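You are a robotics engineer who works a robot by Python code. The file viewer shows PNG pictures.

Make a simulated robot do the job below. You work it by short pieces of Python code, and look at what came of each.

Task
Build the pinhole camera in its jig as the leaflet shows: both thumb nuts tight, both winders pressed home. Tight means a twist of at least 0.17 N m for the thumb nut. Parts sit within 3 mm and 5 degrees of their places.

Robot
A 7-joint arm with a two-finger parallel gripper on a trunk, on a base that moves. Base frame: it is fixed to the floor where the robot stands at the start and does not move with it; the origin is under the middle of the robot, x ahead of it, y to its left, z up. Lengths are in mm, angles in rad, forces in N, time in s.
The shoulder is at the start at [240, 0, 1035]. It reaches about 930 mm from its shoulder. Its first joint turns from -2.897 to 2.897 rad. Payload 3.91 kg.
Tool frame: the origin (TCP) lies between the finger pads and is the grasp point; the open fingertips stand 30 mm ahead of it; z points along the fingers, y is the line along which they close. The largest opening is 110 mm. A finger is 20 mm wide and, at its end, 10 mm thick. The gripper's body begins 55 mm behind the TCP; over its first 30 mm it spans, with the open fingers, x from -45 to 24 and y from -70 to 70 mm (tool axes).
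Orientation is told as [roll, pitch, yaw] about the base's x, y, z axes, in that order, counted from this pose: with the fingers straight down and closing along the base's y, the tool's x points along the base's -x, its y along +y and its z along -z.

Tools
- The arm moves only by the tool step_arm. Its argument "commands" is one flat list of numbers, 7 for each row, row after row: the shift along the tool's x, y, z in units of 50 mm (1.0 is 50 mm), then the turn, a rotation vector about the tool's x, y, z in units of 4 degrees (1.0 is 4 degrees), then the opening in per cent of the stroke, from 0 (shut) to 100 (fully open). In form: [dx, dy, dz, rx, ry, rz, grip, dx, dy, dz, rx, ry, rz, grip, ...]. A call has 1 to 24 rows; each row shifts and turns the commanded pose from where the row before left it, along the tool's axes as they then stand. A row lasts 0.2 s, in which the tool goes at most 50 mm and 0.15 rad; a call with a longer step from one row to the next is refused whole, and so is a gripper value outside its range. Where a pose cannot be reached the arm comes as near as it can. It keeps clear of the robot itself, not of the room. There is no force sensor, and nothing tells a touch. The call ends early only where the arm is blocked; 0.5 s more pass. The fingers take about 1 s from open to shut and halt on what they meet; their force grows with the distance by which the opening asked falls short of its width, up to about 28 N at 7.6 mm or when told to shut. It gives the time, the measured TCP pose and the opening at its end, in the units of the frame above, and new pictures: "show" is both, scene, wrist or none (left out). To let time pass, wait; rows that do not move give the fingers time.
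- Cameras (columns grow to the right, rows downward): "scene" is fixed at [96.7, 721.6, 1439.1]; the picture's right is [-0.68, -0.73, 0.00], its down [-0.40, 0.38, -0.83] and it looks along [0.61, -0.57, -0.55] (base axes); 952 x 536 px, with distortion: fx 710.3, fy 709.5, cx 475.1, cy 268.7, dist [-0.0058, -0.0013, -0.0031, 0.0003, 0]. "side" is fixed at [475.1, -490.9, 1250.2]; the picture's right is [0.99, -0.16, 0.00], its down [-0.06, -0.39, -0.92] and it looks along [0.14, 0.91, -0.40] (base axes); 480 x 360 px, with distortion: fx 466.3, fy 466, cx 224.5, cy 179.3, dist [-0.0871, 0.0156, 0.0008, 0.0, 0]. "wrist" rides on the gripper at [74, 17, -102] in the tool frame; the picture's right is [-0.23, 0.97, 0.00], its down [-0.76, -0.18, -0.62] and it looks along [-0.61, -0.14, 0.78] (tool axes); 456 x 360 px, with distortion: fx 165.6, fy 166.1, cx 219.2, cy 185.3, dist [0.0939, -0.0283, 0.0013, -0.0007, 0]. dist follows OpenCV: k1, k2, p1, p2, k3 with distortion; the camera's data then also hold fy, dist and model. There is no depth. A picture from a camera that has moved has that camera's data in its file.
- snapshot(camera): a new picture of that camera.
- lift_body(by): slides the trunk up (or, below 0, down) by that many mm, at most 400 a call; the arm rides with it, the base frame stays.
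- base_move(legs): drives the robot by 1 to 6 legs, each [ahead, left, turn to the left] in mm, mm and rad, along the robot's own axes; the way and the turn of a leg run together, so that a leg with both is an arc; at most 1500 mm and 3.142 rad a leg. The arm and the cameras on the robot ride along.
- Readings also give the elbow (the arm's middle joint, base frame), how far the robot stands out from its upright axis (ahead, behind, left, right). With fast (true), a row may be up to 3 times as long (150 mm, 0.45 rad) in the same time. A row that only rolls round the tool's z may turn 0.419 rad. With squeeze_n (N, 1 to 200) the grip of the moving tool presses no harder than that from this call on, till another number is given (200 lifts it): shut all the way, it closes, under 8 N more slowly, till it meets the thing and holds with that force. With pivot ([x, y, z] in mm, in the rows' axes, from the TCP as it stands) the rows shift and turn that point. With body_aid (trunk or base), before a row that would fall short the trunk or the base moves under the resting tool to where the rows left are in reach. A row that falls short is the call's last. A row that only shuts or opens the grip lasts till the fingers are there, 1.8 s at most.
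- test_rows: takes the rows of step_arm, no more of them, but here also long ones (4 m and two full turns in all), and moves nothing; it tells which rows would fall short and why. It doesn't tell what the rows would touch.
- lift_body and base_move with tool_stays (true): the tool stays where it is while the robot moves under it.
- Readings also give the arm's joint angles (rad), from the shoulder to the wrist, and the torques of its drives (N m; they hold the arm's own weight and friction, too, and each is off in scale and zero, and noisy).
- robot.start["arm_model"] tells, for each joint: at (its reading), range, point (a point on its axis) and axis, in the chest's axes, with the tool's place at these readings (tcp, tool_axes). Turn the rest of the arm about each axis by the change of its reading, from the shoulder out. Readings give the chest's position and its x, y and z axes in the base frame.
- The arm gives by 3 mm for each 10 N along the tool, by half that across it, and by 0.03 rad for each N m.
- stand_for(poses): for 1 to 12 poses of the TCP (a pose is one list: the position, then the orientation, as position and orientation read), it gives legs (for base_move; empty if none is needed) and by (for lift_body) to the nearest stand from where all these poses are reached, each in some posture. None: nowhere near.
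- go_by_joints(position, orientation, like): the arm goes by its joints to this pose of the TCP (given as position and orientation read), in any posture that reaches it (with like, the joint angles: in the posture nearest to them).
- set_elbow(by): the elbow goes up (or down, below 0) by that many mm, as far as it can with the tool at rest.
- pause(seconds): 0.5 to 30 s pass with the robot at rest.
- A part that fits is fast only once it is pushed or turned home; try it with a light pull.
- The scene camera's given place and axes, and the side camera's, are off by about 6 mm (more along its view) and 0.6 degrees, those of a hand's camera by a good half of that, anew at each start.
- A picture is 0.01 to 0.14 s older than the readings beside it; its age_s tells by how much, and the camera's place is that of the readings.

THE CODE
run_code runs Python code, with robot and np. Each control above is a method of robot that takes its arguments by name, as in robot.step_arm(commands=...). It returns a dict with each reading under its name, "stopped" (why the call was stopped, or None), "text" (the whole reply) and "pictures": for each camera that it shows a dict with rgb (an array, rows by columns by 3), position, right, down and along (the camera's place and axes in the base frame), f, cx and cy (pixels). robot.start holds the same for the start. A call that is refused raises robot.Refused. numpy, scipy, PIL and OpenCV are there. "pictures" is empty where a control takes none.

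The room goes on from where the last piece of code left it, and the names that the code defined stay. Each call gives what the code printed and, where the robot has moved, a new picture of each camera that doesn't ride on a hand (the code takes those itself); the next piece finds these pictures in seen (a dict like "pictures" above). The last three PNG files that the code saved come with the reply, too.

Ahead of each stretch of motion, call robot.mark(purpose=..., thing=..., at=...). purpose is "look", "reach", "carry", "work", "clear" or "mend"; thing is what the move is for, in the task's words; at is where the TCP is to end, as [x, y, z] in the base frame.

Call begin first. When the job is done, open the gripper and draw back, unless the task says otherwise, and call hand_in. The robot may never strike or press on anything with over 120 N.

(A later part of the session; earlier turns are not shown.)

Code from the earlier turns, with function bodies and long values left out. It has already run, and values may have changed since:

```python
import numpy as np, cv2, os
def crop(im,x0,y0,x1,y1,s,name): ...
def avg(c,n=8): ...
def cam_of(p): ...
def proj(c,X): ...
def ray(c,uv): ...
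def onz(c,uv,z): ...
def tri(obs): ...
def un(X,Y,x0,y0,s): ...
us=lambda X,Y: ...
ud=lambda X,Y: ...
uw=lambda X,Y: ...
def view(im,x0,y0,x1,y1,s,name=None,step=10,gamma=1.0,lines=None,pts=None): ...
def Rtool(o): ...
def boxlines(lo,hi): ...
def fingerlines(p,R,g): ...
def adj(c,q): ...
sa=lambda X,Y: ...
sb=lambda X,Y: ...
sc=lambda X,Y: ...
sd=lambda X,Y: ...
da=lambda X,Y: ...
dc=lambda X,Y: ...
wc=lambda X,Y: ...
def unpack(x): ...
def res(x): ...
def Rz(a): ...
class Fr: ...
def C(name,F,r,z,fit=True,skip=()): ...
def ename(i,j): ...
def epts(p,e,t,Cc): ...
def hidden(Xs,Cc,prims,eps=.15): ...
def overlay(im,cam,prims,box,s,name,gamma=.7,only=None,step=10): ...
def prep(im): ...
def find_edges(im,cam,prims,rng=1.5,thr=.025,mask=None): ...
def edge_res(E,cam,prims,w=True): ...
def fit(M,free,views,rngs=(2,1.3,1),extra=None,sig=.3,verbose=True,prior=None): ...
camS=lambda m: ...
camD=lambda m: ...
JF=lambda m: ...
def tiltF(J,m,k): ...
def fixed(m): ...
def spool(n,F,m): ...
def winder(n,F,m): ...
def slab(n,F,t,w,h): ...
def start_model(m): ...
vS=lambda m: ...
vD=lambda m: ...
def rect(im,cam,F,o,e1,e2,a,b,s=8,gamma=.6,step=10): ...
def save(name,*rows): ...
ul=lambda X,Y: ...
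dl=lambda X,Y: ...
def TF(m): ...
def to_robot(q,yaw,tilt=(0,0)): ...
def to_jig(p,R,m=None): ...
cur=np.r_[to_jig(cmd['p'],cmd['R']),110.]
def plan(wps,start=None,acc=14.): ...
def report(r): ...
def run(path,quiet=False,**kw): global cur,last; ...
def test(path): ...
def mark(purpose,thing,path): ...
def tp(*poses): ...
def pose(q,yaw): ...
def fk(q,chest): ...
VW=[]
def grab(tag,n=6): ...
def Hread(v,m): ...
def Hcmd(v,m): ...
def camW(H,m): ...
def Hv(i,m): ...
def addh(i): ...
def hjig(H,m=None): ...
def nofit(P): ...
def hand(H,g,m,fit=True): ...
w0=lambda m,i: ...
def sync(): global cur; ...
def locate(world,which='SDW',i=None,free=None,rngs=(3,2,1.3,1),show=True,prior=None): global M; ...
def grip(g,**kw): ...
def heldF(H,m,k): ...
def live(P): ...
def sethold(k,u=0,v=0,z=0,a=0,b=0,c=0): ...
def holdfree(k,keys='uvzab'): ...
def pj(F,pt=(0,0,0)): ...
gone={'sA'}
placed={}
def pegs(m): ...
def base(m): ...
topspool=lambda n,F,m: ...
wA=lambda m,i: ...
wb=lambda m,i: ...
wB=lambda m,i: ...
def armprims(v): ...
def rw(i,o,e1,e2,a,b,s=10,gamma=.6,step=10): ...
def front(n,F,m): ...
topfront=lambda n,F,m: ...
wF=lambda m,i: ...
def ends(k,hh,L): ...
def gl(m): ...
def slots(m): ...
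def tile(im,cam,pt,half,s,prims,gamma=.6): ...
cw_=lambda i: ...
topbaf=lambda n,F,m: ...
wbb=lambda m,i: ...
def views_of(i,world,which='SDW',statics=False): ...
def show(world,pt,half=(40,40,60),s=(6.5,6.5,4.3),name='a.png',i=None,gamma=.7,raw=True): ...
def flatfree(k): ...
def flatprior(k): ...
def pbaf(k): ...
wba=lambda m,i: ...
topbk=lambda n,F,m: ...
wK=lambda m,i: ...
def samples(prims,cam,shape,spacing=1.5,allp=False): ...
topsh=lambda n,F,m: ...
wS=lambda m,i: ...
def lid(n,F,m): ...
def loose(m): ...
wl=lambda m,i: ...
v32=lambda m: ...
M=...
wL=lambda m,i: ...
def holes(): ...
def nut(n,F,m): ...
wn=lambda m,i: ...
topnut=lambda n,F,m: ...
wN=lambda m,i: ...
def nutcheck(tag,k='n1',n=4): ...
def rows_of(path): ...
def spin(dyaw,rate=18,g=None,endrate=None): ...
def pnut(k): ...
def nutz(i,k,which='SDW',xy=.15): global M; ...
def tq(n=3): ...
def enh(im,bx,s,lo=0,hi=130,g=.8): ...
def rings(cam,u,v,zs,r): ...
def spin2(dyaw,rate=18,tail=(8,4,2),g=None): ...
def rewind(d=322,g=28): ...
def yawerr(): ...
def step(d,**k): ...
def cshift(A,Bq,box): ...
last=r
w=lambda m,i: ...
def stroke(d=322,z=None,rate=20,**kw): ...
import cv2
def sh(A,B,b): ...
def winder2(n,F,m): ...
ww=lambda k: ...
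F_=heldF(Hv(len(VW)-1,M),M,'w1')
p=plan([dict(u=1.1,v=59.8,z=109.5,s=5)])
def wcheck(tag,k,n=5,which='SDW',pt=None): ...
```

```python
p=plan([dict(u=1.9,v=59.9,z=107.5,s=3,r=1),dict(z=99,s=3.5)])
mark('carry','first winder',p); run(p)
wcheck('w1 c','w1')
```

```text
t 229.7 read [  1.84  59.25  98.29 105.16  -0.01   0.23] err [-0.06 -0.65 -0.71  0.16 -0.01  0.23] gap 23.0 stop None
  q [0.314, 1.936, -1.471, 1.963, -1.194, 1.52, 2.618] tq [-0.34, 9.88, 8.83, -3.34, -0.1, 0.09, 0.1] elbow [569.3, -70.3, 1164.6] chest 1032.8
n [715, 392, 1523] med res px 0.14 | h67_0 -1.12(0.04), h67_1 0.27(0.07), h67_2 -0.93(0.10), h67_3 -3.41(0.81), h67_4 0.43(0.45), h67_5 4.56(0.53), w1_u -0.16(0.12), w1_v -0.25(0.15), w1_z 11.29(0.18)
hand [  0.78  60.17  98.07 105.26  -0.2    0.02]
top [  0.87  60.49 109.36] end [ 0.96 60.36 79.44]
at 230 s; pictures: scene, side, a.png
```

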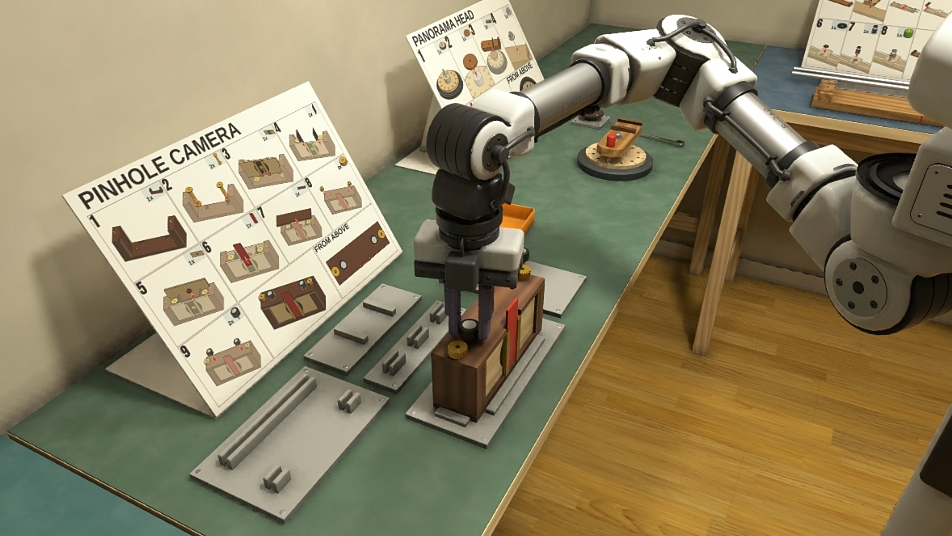

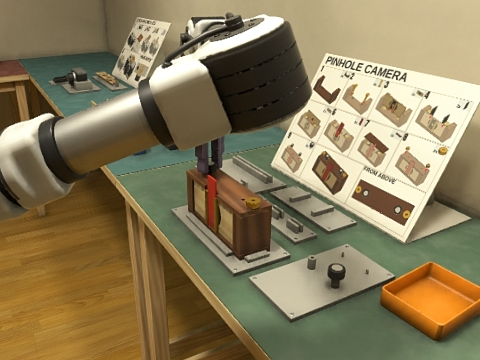

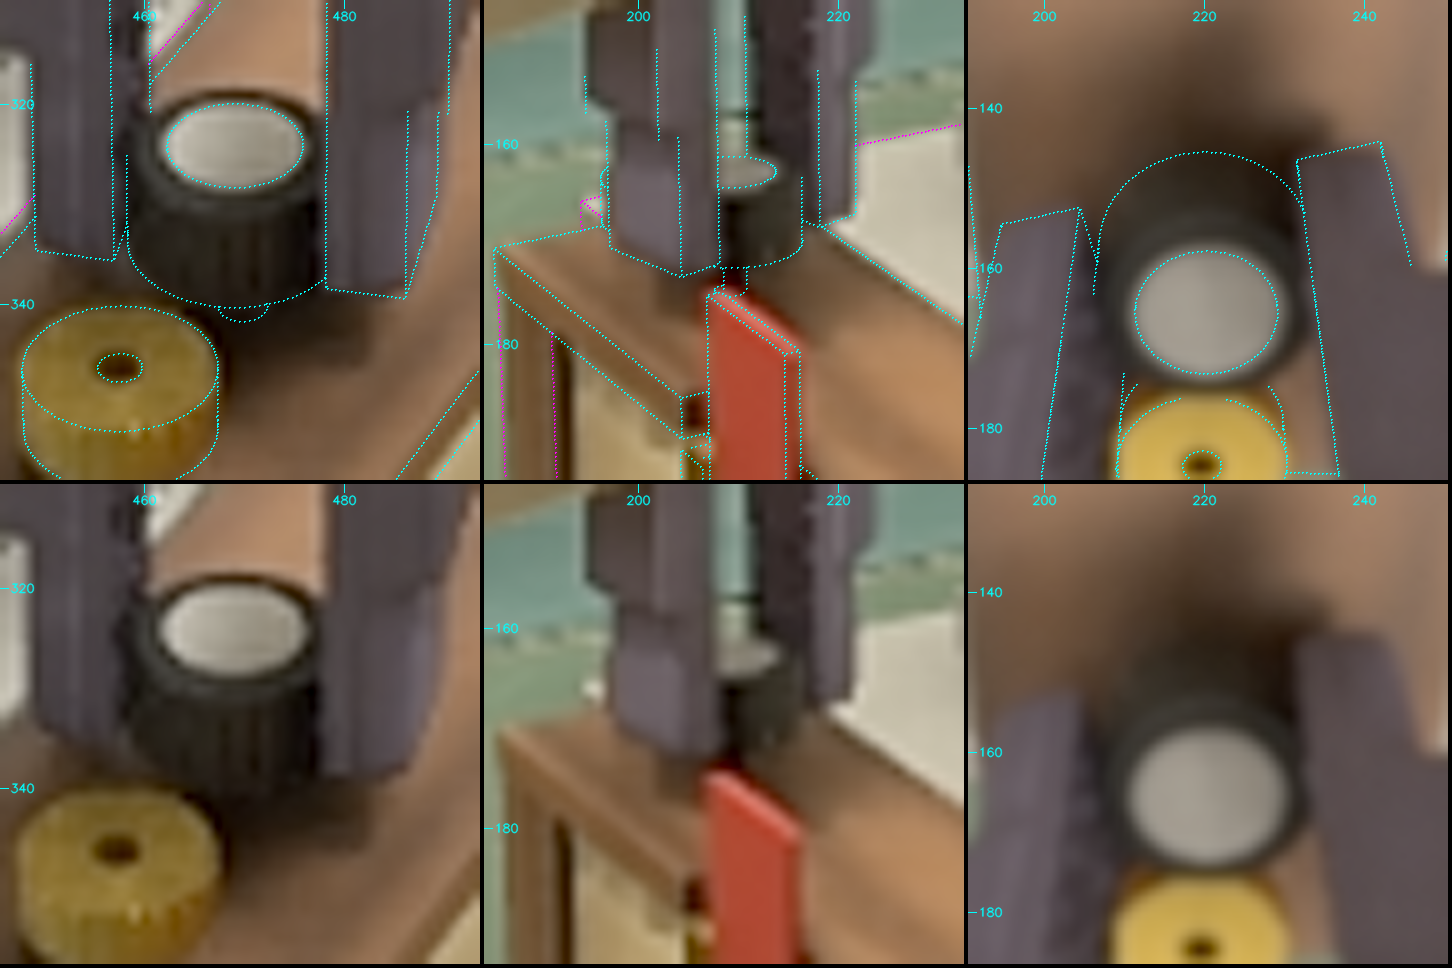

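```python
p=plan([dict(u=1.2,v=59.9,z=96.5,s=3,r=1),dict(z=88,s=3)])
mark('work','first winder',p); run(p)
wcheck('w1 d','w1')
```

```text
t 230.9 read [  1.    59.87  89.69 105.16   0.11   0.03] err [-0.2  -0.03  1.69  0.16  0.11  0.03] gap 23.0 stop None
  q [0.312, 1.927, -1.489, 1.974, -1.21, 1.503, 2.623] tq [-0.66, 9.38, 7.53, -4.05, -0.17, 0.1, 0.02] elbow [570.3, -72.7, 1161.8] chest 1033.0
n [700, 398, 1593] med res px 0.13 | h68_0 -0.74(0.04), h68_1 0.72(0.06), h68_2 1.56(0.09), h68_3 -0.72(0.78), h68_4 -1.06(0.44), h68_5 4.28(0.52), w1_u -0.20(0.12), w1_v -0.27(0.14), w1_z 11.20(0.17)
hand [  0.46  60.62  89.56 105.25  -0.04  -0.06]
top [  0.56  60.94 100.76] end [ 0.7  60.89 70.84]
at 231 s; pictures: scene, side, a.png
```

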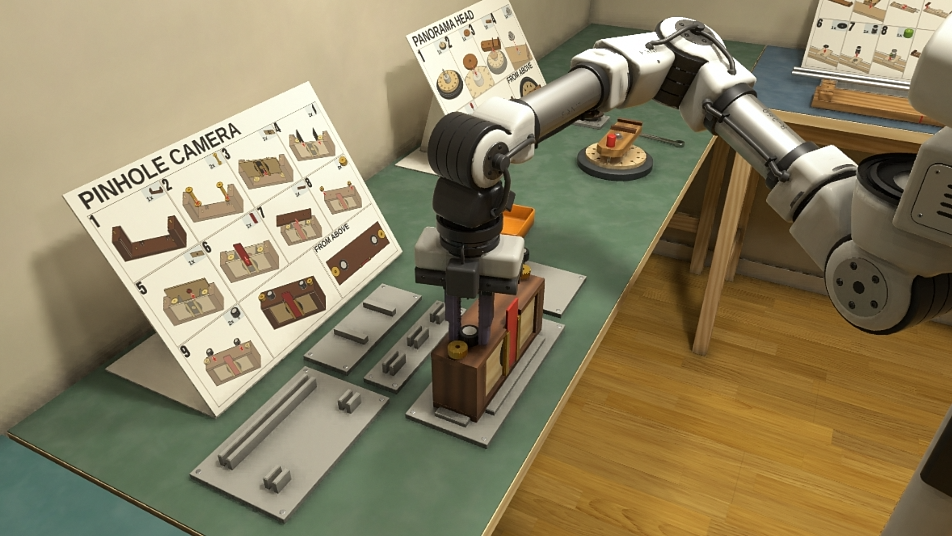

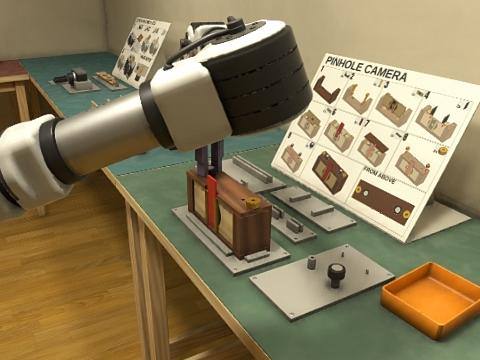

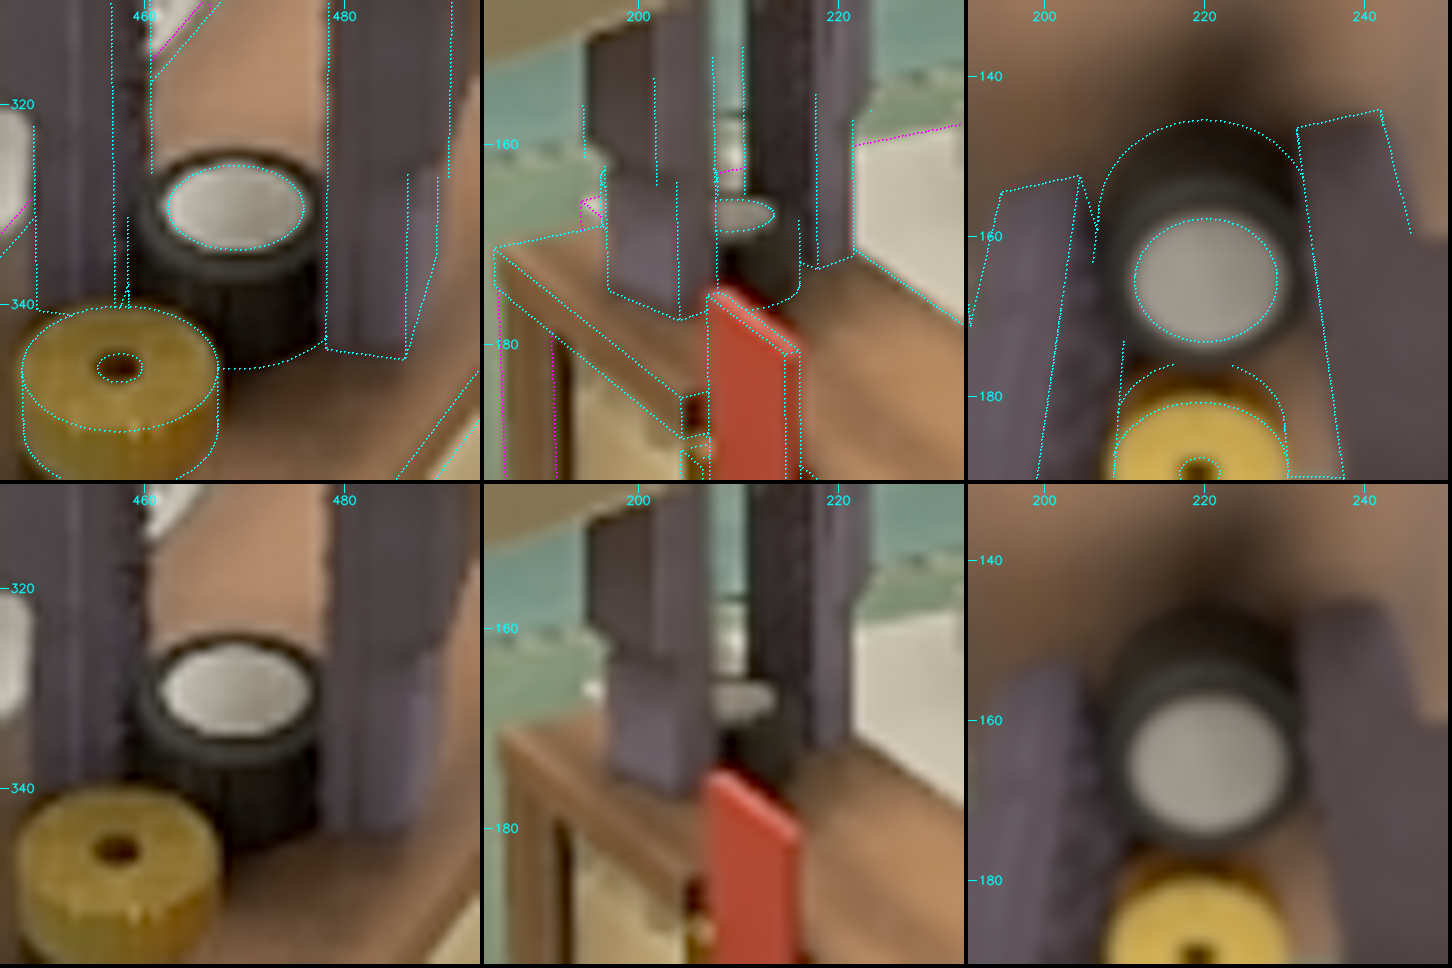

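```python
p=plan([dict(z=82,s=2.5)])
mark('work','first winder',p); run(p)
wcheck('w1 e','w1')
```

```text
t 231.6 read [  0.88  59.88  89.59 105.1    0.23   0.  ] err [-0.32 -0.02  7.59  0.1   0.23  0.  ] gap 23.0 stop None
  q [0.314, 1.927, -1.489, 1.974, -1.211, 1.501, 2.621] tq [-0.91, 6.78, 1.02, -0.96, -0.4, 0.0, 0.09] elbow [570.3, -72.7, 1161.8] chest 1034.1
n [615, 390, 1421] med res px 0.14 | h69_0 0.13(0.04), h69_1 0.36(0.07), h69_2 1.14(0.17), h69_3 -1.32(1.00), h69_4 -18.14(0.73), h69_5 2.05(0.57), w1_u -0.22(0.13), w1_v -0.05(0.18), w1_z 11.77(0.26)
hand [  1.33  60.26  83.14 105.12  -0.07  -1.04]
top [ 1.32 60.38 94.91] end [ 1.96 60.31 64.99]
at 232 s; pictures: scene, side, a.png
```

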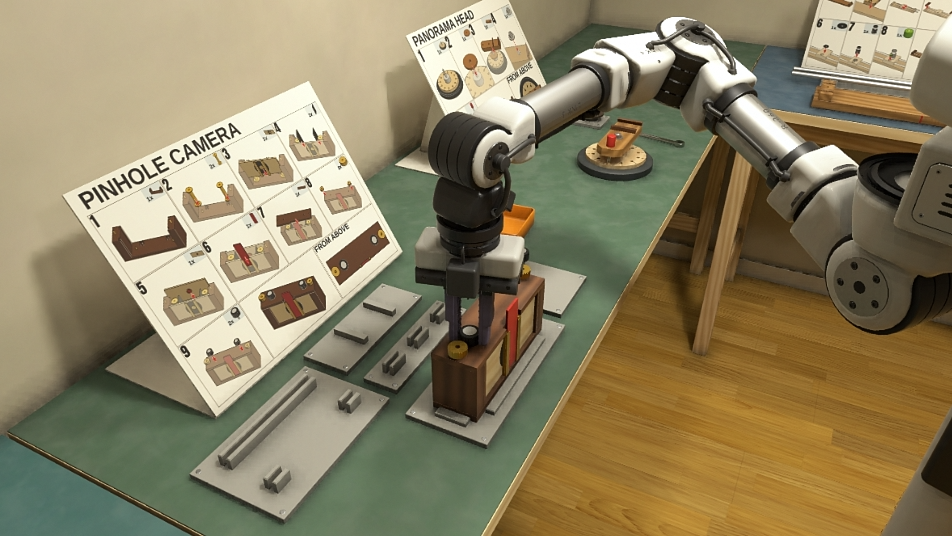

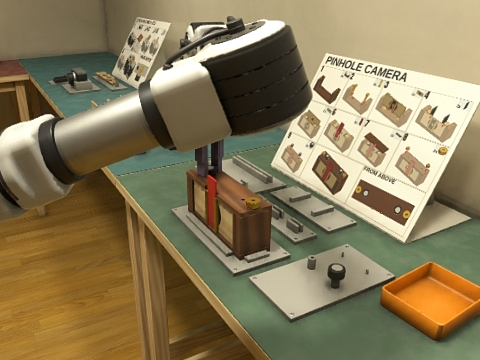

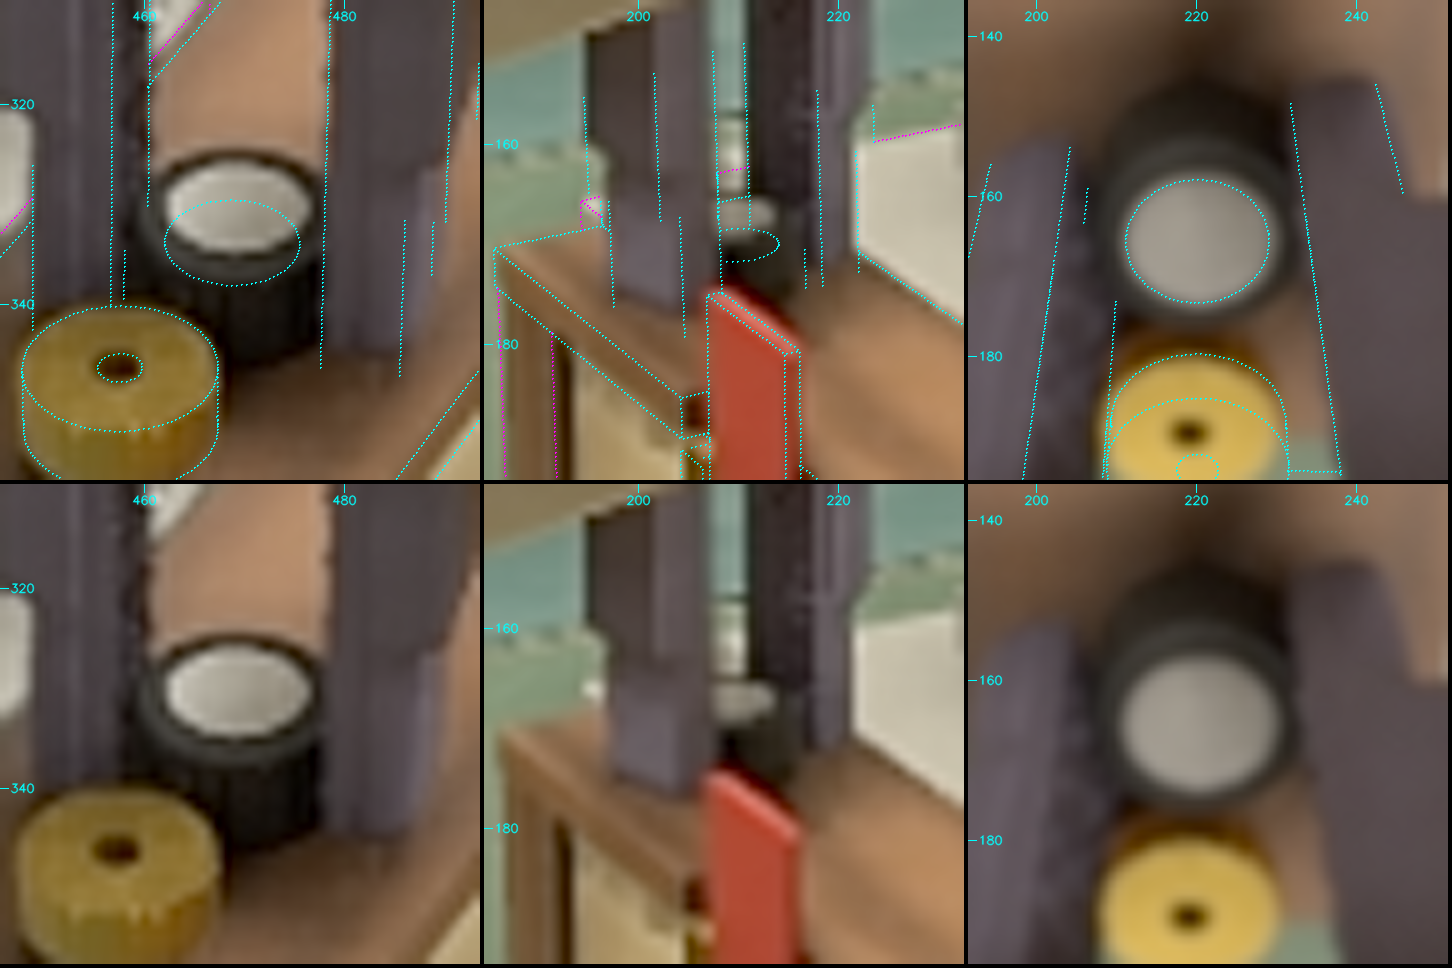

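```python
i=len(VW)-1
for j in range(6): M['h%d_%d'%(i,j)]=M['h%d_%d'%(i-1,j)]
M['h%d_2'%i]+=6; M['w1_z']=11.2; M['w1_v']=-.27; M['w1_u']=-.15
M=fit(M,{**{'h%d_%d'%(i,j):(6 if j<3 else 20) for j in range(6)},'w1_u':.2,'w1_v':.3,'w1_z':.5},views_of(i,ww('w1'),'SDW'),rngs=(2,1.3,1))
F_=heldF(Hv(i,M),M,'w1'); print(hjig(Hv(i,M)),'top',pj(F_)[:3])
show(ww('w1'),[0,60,95],half=(24,24,30),s=(10,10,8),gamma=.45)
```

```text
n [700, 395, 1621] med res px 0.12 | h69_0 -0.80(0.04), h69_1 0.69(0.06), h69_2 7.54(0.09), h69_3 0.28(0.79), h69_4 -2.95(0.44), h69_5 4.56(0.52), w1_u -0.13(0.12), w1_v -0.27(0.14), w1_z 11.18(0.17)
[  0.39894474  60.59092637  89.54292897 105.26146897   0.01640218  -0.16880341] top [  0.43  60.88 100.73]
at 232 s; pictures: a.png
```

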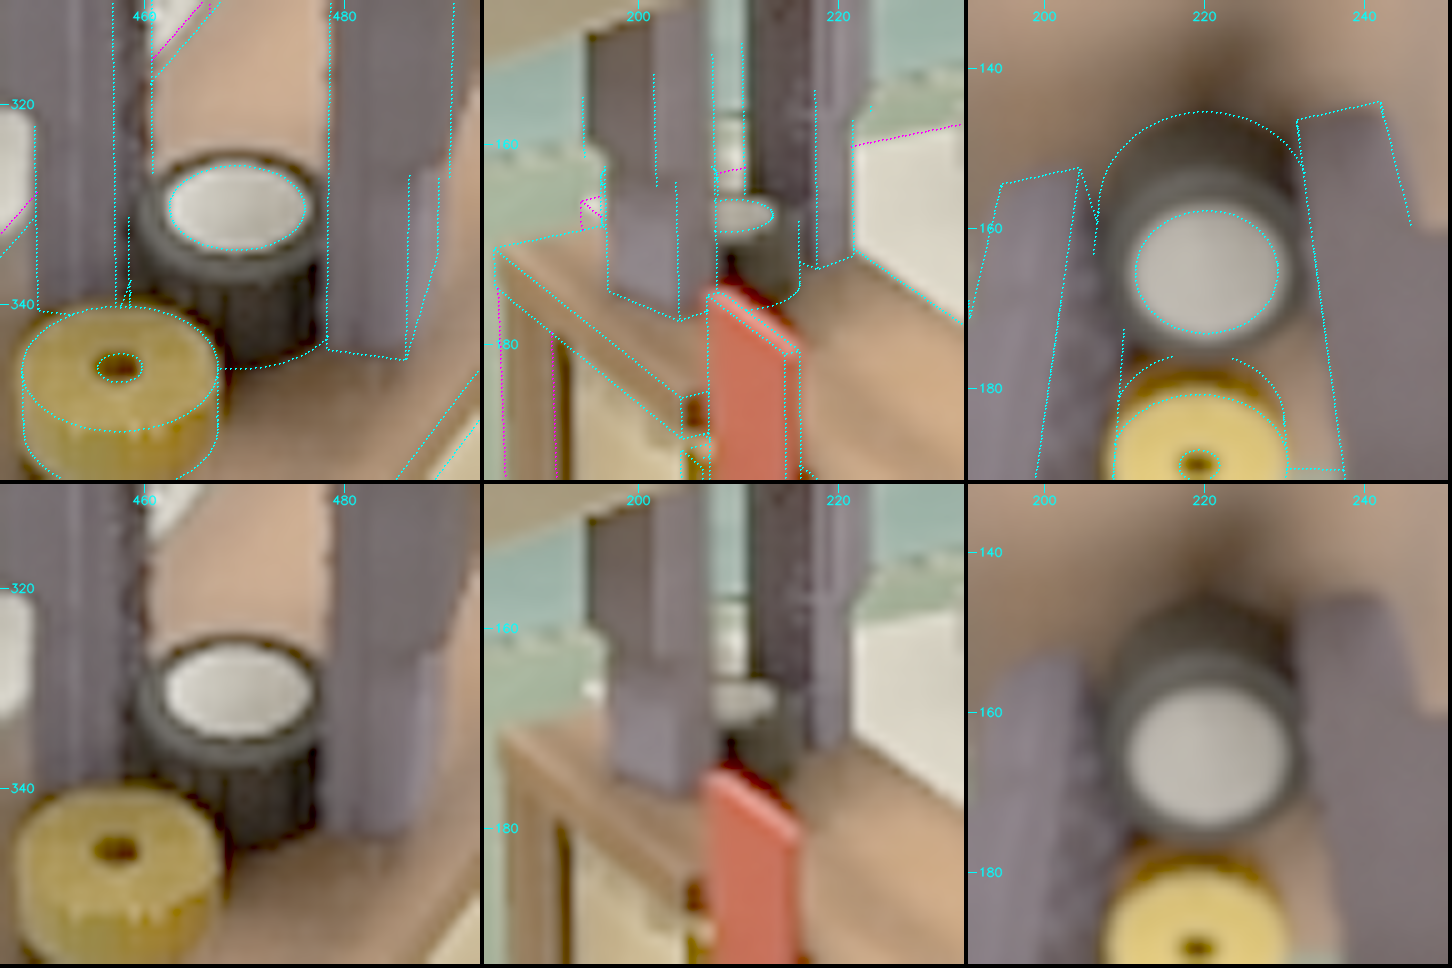

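```python
i0=len(VW)-1
p=plan([dict(z=92.3,s=4)])
mark('work','first winder',p); run(p)
v=grab('w1 pull',5)
def eshift(I1,I2,b):
    a=cv2.cvtColor(I1[b[1]:b[3],b[0]:b[2]].astype(np.float32),cv2.COLOR_RGB2GRAY);c=cv2.cvtColor(I2[b[1]:b[3],b[0]:b[2]].astype(np.float32),cv2.COLOR_RGB2GRAY)
    W_=np.eye(2,3,dtype=np.float32); cv2.findTransformECC(a,c,W_,cv2.MOTION_TRANSLATION); return W_[:,2].round(2)
for nm,b in dict(leftnut=(444,343,468,362),lidcorner=(428,350,490,380),shutter=(502,310,525,340),cap=(461,324,477,338),bottomleft=(428,395,492,425)).items():
    print(nm,eshift(VW[i0]['S'],VW[-1]['S'],b))
```

```text
t 232.6 read [  1.97  59.12  90.79 105.16   0.23   0.24] err [ 0.77 -0.78 -1.51  0.16  0.23  0.24] gap 23.0 stop None
  q [0.316, 1.929, -1.485, 1.972, -1.204, 1.504, 2.618] tq [-1.55, 10.79, 10.18, -4.73, -0.25, 0.28, 0.16] elbow [570.3, -70.0, 1159.0] chest 1033.8
leftnut [-0.11 -1.35]
lidcorner [ 0.02 -1.15]
shutter [-0.1  -0.98]
cap [-0.06 -1.35]
bottomleft [-0.04 -0.16]
at 233 s; pictures: scene, side
```

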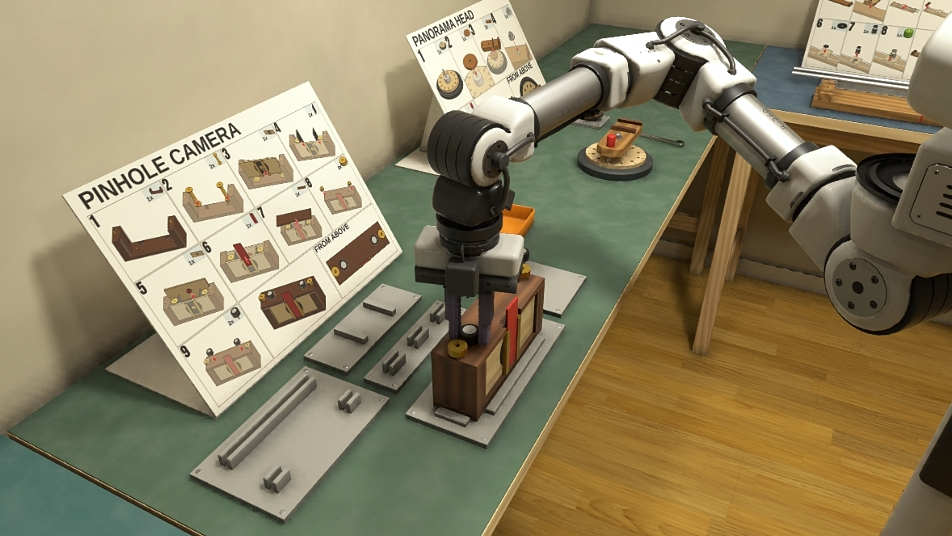

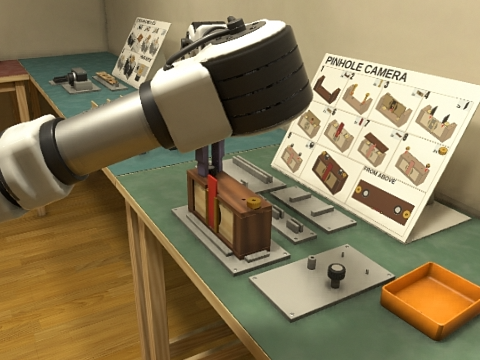

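```python
p=plan([dict(z=87.8,s=4)]); mark('work','first winder',p); run(p,quiet=True)
x=cur.copy(); x[6]=34
mark('clear','first winder',np.array([x])); run(np.array([x]),quiet=True)
p=plan([dict(z=124,g=36,s=24,r=15),dict(u=60.0,v=-227.9,z=116,g=40,r=45),dict(z=39.5)])
print(len(p)); mark('reach','second winder',p); run(p)
M.update(WLu=0.3,WLv=60.5,WLz=100.7,WRu=0,WRv=-59.7,WRz=100.7)
pw=lambda k:(lambda m:live(winder(k,JF(m).sub([m[k+'u'],m[k+'v'],m[k+'z']]),m)))
placed['WL']=pw('WL')
v=grab('w2 hover',4)
h=locate(wn,which='SDW',free={'w2u':2,'w2v':2,'WLu':.4,'WLv':.4,'WLz':1},rngs=(4,3,2,1.3,1))
show(wn,[60,-228,30],half=(50,50,70),s=(5,5,3.5))
for nm,b in dict(leftnut=(444,343,468,362),lidcorner=(428,350,490,380),shutter=(502,310,525,340),bottomleft=(428,395,492,425)).items():
    print(nm,eshift(VW[63]['S'],VW[-1]['S'],b))
```

```text
14
t 237.2 read [  59.92 -228.93   40.29  105.1     0.25   -0.05] err [-0.08 -1.03  0.79  0.1   0.25 -0.05] gap 39.6 stop None
  q [0.852, 1.735, -1.531, 1.85, -1.398, 1.562, 1.958] tq [-1.02, 11.47, 9.4, -1.02, -0.11, 0.12, 0.08] elbow [498.9, -245.2, 1099.4] chest 1037.5
n [809, 231, 908] med res px 0.15 | h71_0 0.15(0.06), h71_1 1.06(0.06), h71_2 -0.81(0.10), h71_3 5.43(1.01), h71_4 -2.40(0.73), h71_5 3.76(1.00), w2u 60.06(0.11), w2v -227.93(0.15), WLu 0.32(0.21), WLv 60.54(0.35), WLz 100.73(0.35)
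hand [  60.15 -226.84   38.69  105.22    0.31   -0.14]
leftnut [ 0.16 -0.08]
lidcorner [ 0.12 -0.01]
shutter [ 0.09 -0.07]
bottomleft [ 0.06 -0.07]
at 237 s; pictures: scene, side, a.png
```

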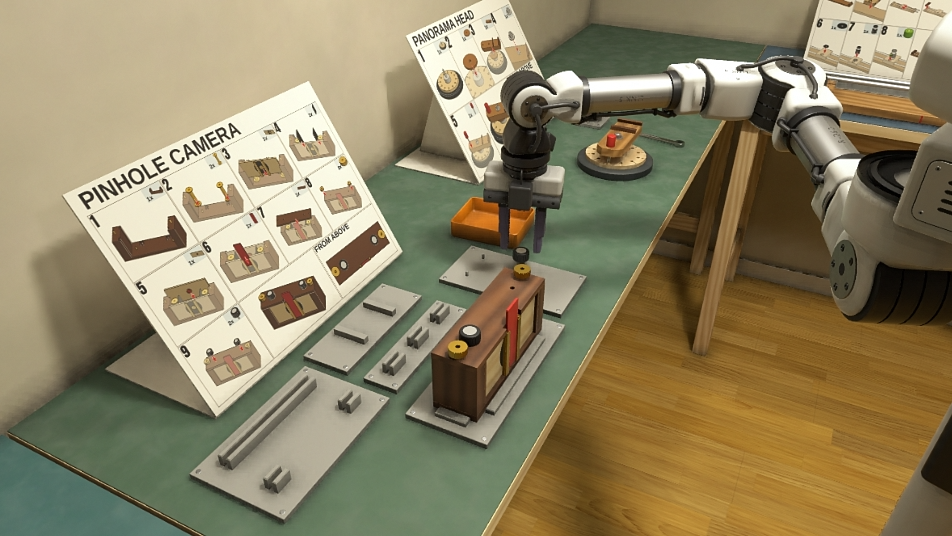

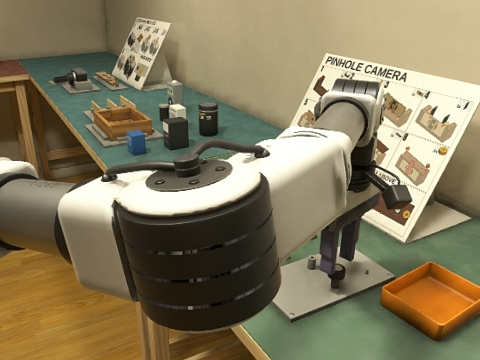

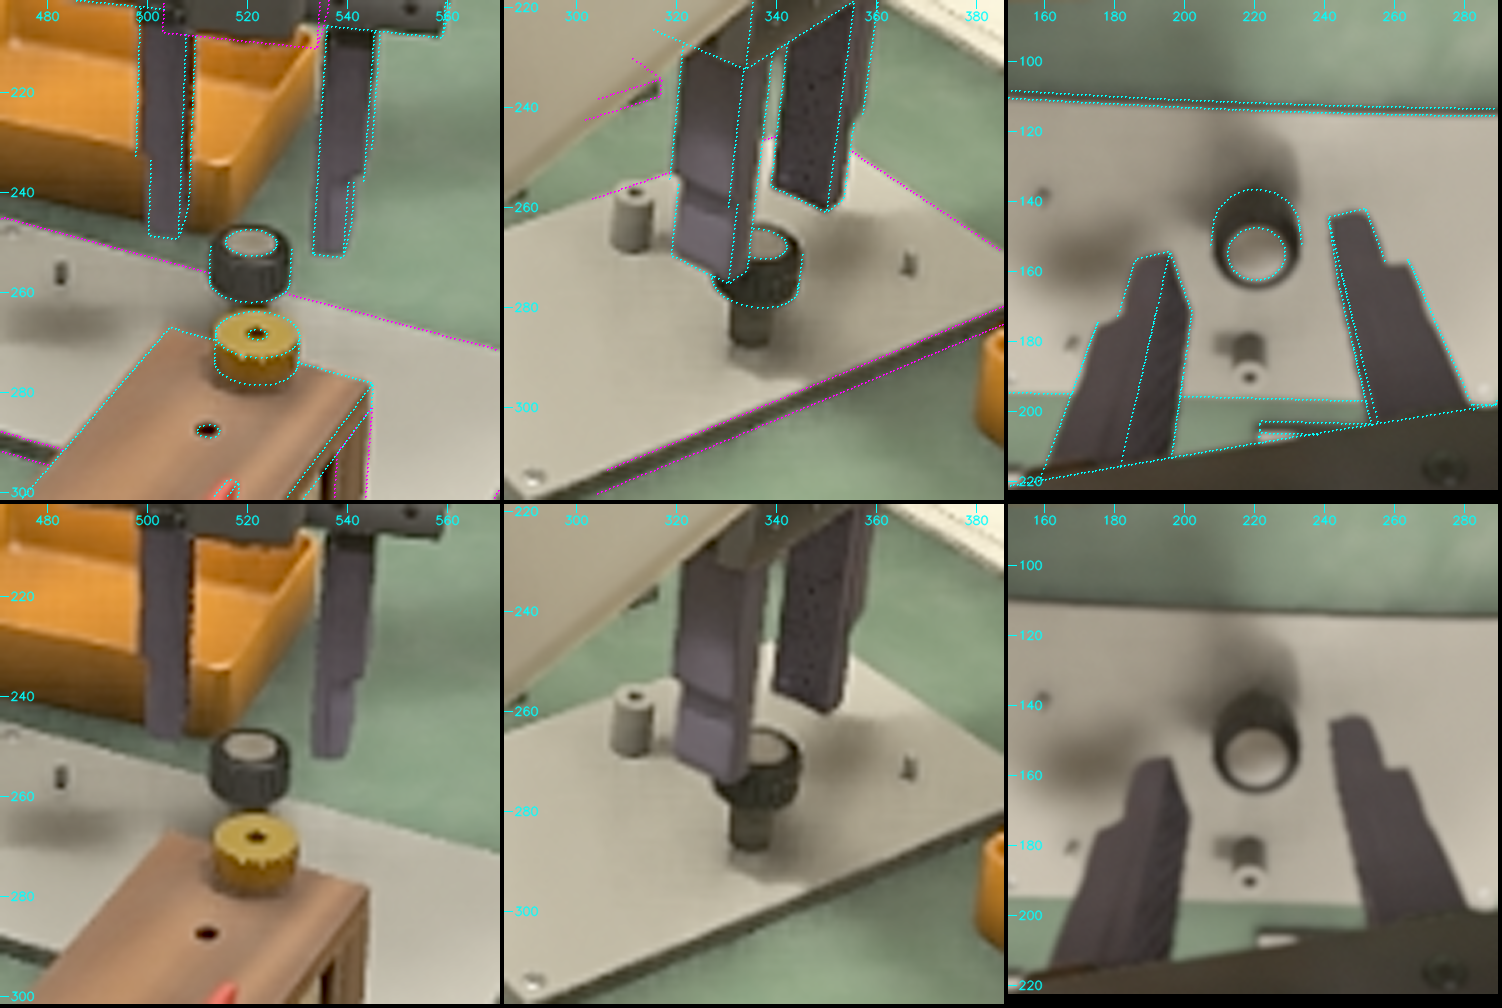

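```python
p=plan([dict(u=59.8,v=-228.7,z=22.6,g=34,s=12)]); y=p[-1].copy(); y[6]=0; p=np.vstack([p,y])
mark('reach','second winder',p); run(p,squeeze_n=200)
assert 22<last['finger_gap']<24.5 and not last['stopped']
gone.add('w2'); sethold('w2',0,0,11.0)
p=plan([dict(z=52,s=14,r=2),dict(z=133,r=32),dict(u=0.8,v=-60.2,z=131,r=12),dict(z=111,s=14)])
print(len(p)); mark('carry','second winder',p); run(p)
v=grab('w2 over hole',6)
h=locate(ww('w2'),which='SW',free={'w2_u':.5,'w2_v':1,'w2_z':1,'w2_a':1,'w2_b':1},rngs=(3,2,1.3,1))
F_=heldF(Hv(len(VW)-1,M),M,'w2'); print(pj(F_), pj(F_,[0,0,-M['sl']]))
show(ww('w2'),[0,-60,95],half=(24,24,30),s=(10,10,8))
```

```text
t 238.6 read [  61.53 -228.7    23.99  105.21   -0.15   -0.34] err [ 1.73  0.    1.39  0.21 -0.15 -0.34] gap 23.4 stop None
  q [0.85, 1.719, -1.559, 1.861, -1.429, 1.538, 1.967] tq [-0.68, 11.53, 9.93, -1.92, -0.15, 0.14, 0.02] elbow [501.5, -242.5, 1092.0] chest 1037.5
13
t 241.6 read [  2.09 -61.7  110.76 105.16   0.1   -0.15] err [ 1.29 -1.5  -0.24  0.16  0.1  -0.15] gap 23.4 stop None
  q [0.646, 1.902, -1.391, 2.053, -1.196, 1.567, 2.396] tq [0.0, 9.37, 9.1, -3.72, -0.03, 0.12, 0.01] elbow [530.6, -177.7, 1158.1] chest 1035.8
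n [799, 1518] med res px 0.17 | h72_0 0.49(0.05), h72_1 -0.91(0.06), h72_2 -1.10(0.10), h72_3 -0.01(0.54), h72_4 -4.78(0.45), h72_5 4.85(0.48), w2_u -0.26(0.13), w2_v 0.71(0.15), w2_z 11.43(0.17), w2_a -0.53(0.79), w2_b -0.11(0.68)
hand [  1.29 -61.11 109.9  105.28   0.    -0.27]
[   1.67  -61.73  121.33    0.14    0.69 -164.72] [   1.69  -61.47   91.41    0.14    0.69 -164.72]
at 242 s; pictures: scene, side, a.png
```

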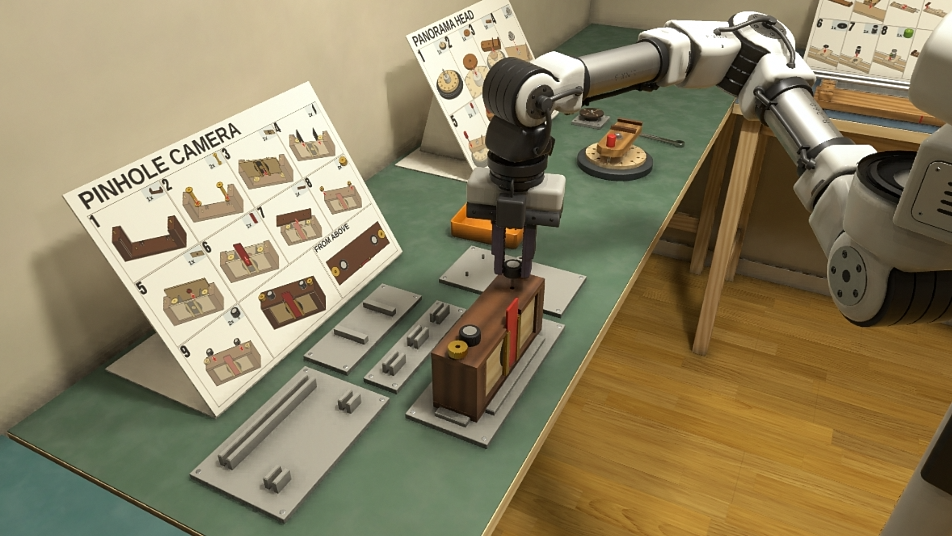

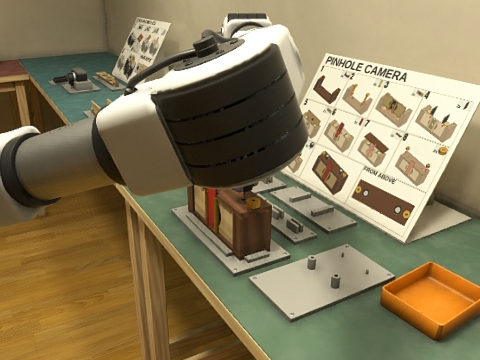

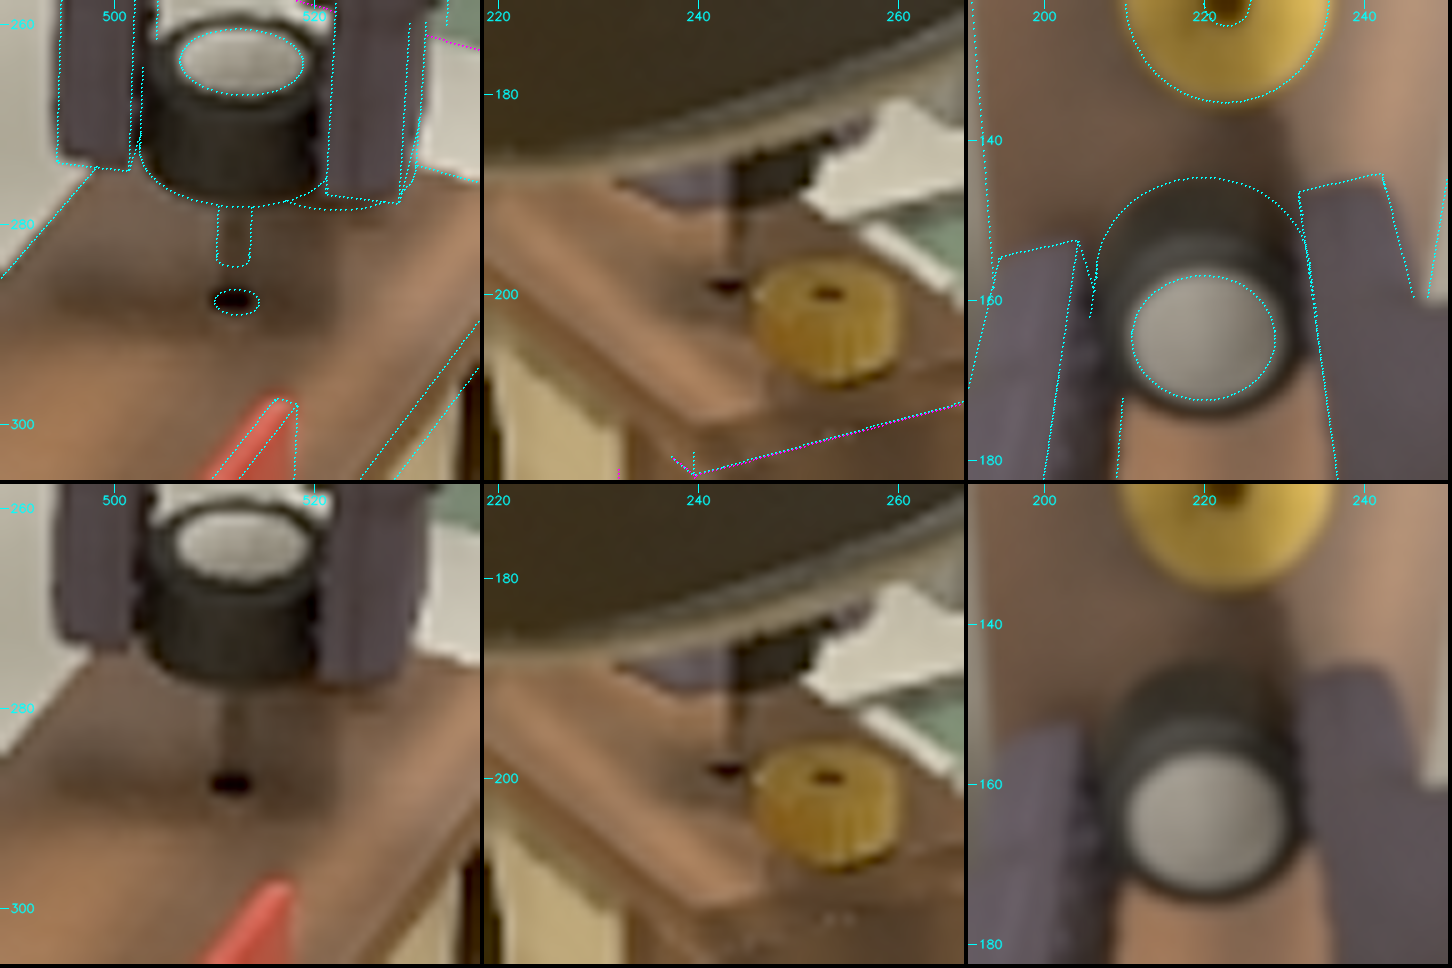

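```python
p=plan([dict(u=-0.4,v=-58.6,z=109,s=3)])
mark('carry','second winder',p); run(p)
wcheck('w2 b','w2',which='SW')
```

```text
t 242.4 read [  0.51 -59.63 108.76 105.16   0.1   -0.15] err [ 0.91 -1.03 -0.24  0.16  0.1  -0.15] gap 23.4 stop None
  q [0.641, 1.902, -1.395, 2.059, -1.197, 1.562, 2.405] tq [-0.45, 9.05, 8.46, -3.73, -0.13, 0.12, 0.1] elbow [532.3, -173.7, 1159.5] chest 1035.8
n [782, 1499] med res px 0.17 | h73_0 0.11(0.05), h73_1 0.06(0.06), h73_2 -1.23(0.09), h73_3 -0.53(0.54), h73_4 -4.31(0.44), h73_5 5.21(0.48), w2_u -0.27(0.11), w2_v 0.75(0.13), w2_z 11.46(0.17)
hand [ -0.29 -58.54 107.77 105.3   -0.03  -0.25]
top [  0.12 -59.18 119.23] end [  0.12 -58.94  89.31]
at 242 s; pictures: scene, side, a.png
```

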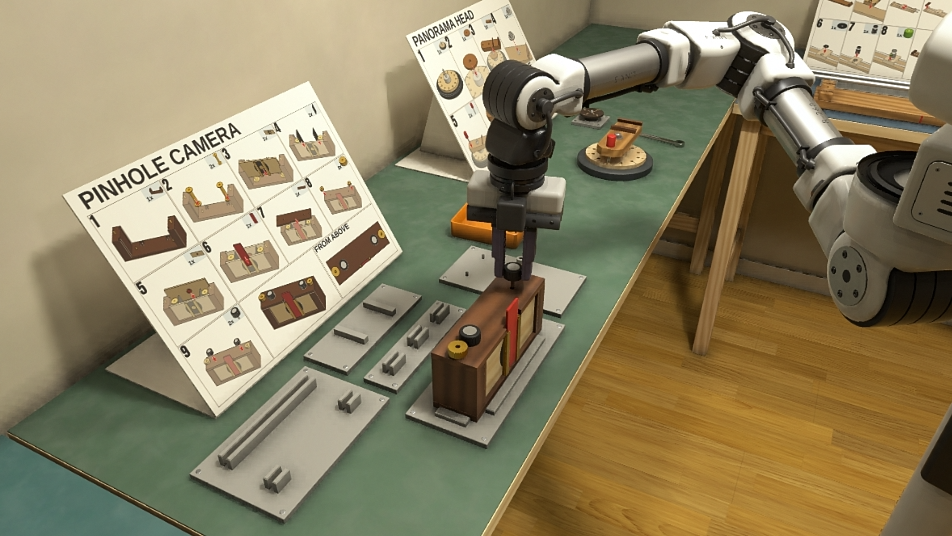

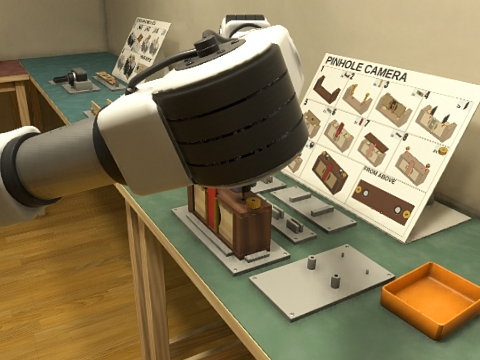

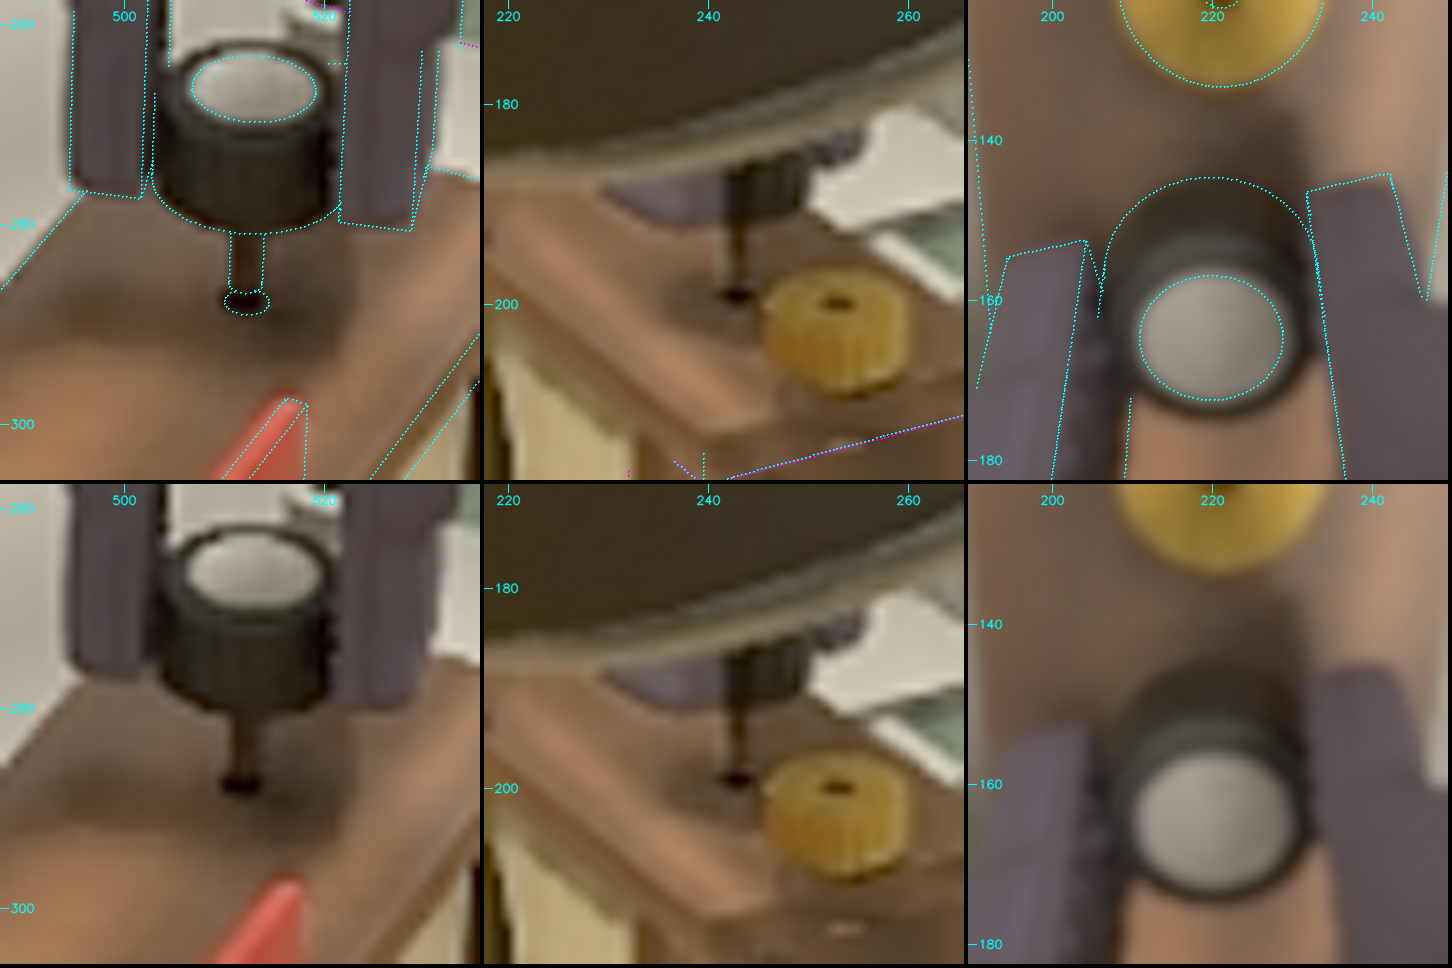

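```python
p=plan([dict(u=-0.25,v=-59.1,z=107.5,s=3,r=1),dict(z=99,s=3.5)])
mark('carry','second winder',p); run(p)
zr=to_jig(np.array(last['position']),Rtool(last['orientation']))[2]
if zr-cur[2]<1.6 and not last['stopped']:
    p=plan([dict(z=83,s=3)]); mark('work','second winder',p); run(p)
    v=grab('w2 pressed',5); i=len(VW)-1; addh(i)
    M['h%d_2'%i]=to_jig(np.array(last['position']),Rtool(last['orientation']))[2]-cur[2]-1
    M=fit(M,{**{'h%d_%d'%(i,j):(6 if j<3 else 20) for j in range(6)},'w2_u':.2,'w2_v':.3,'w2_z':.5},views_of(i,ww('w2'),'SW'),rngs=(3,2,1.3,1))
    F_=heldF(Hv(i,M),M,'w2'); print(hjig(Hv(i,M)).round(2),'top',pj(F_)[:3])
    show(ww('w2'),[0,-60,95],half=(24,24,30),s=(10,10,8),gamma=.55)
else: wcheck('w2 c','w2',which='SW')
```

```text
t 243.5 read [  0.33 -60.73  98.66 105.16   0.1   -0.15] err [ 0.58 -1.63 -0.34  0.16  0.1  -0.15] gap 23.4 stop None
  q [0.641, 1.894, -1.414, 2.068, -1.215, 1.548, 2.407] tq [-0.91, 9.47, 8.3, -4.26, -0.2, 0.13, 0.06] elbow [531.7, -175.4, 1156.1] chest 1035.8
t 244.9 read [  0.46 -59.67  90.96 105.16   0.13  -0.26] err [ 0.71 -0.57  7.96  0.16  0.13 -0.26] gap 23.4 stop None
  q [0.637, 1.883, -1.435, 2.075, -1.234, 1.531, 2.412] tq [-0.91, 7.28, 1.52, 0.09, -0.09, -0.05, 0.08] elbow [533.9, -177.4, 1151.1] chest 1035.9
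n [779, 1560] med res px 0.16 | h74_0 0.35(0.04), h74_1 0.43(0.05), h74_2 6.20(0.09), h74_3 0.85(0.51), h74_4 -5.67(0.46), h74_5 4.39(0.46), w2_u -0.28(0.11), w2_v 0.68(0.13), w2_z 11.60(0.17)
[  0.1  -58.67  89.2  105.25   0.05  -0.32] top [  0.48 -59.26 100.8 ]
at 245 s; pictures: scene, side, a.png
```

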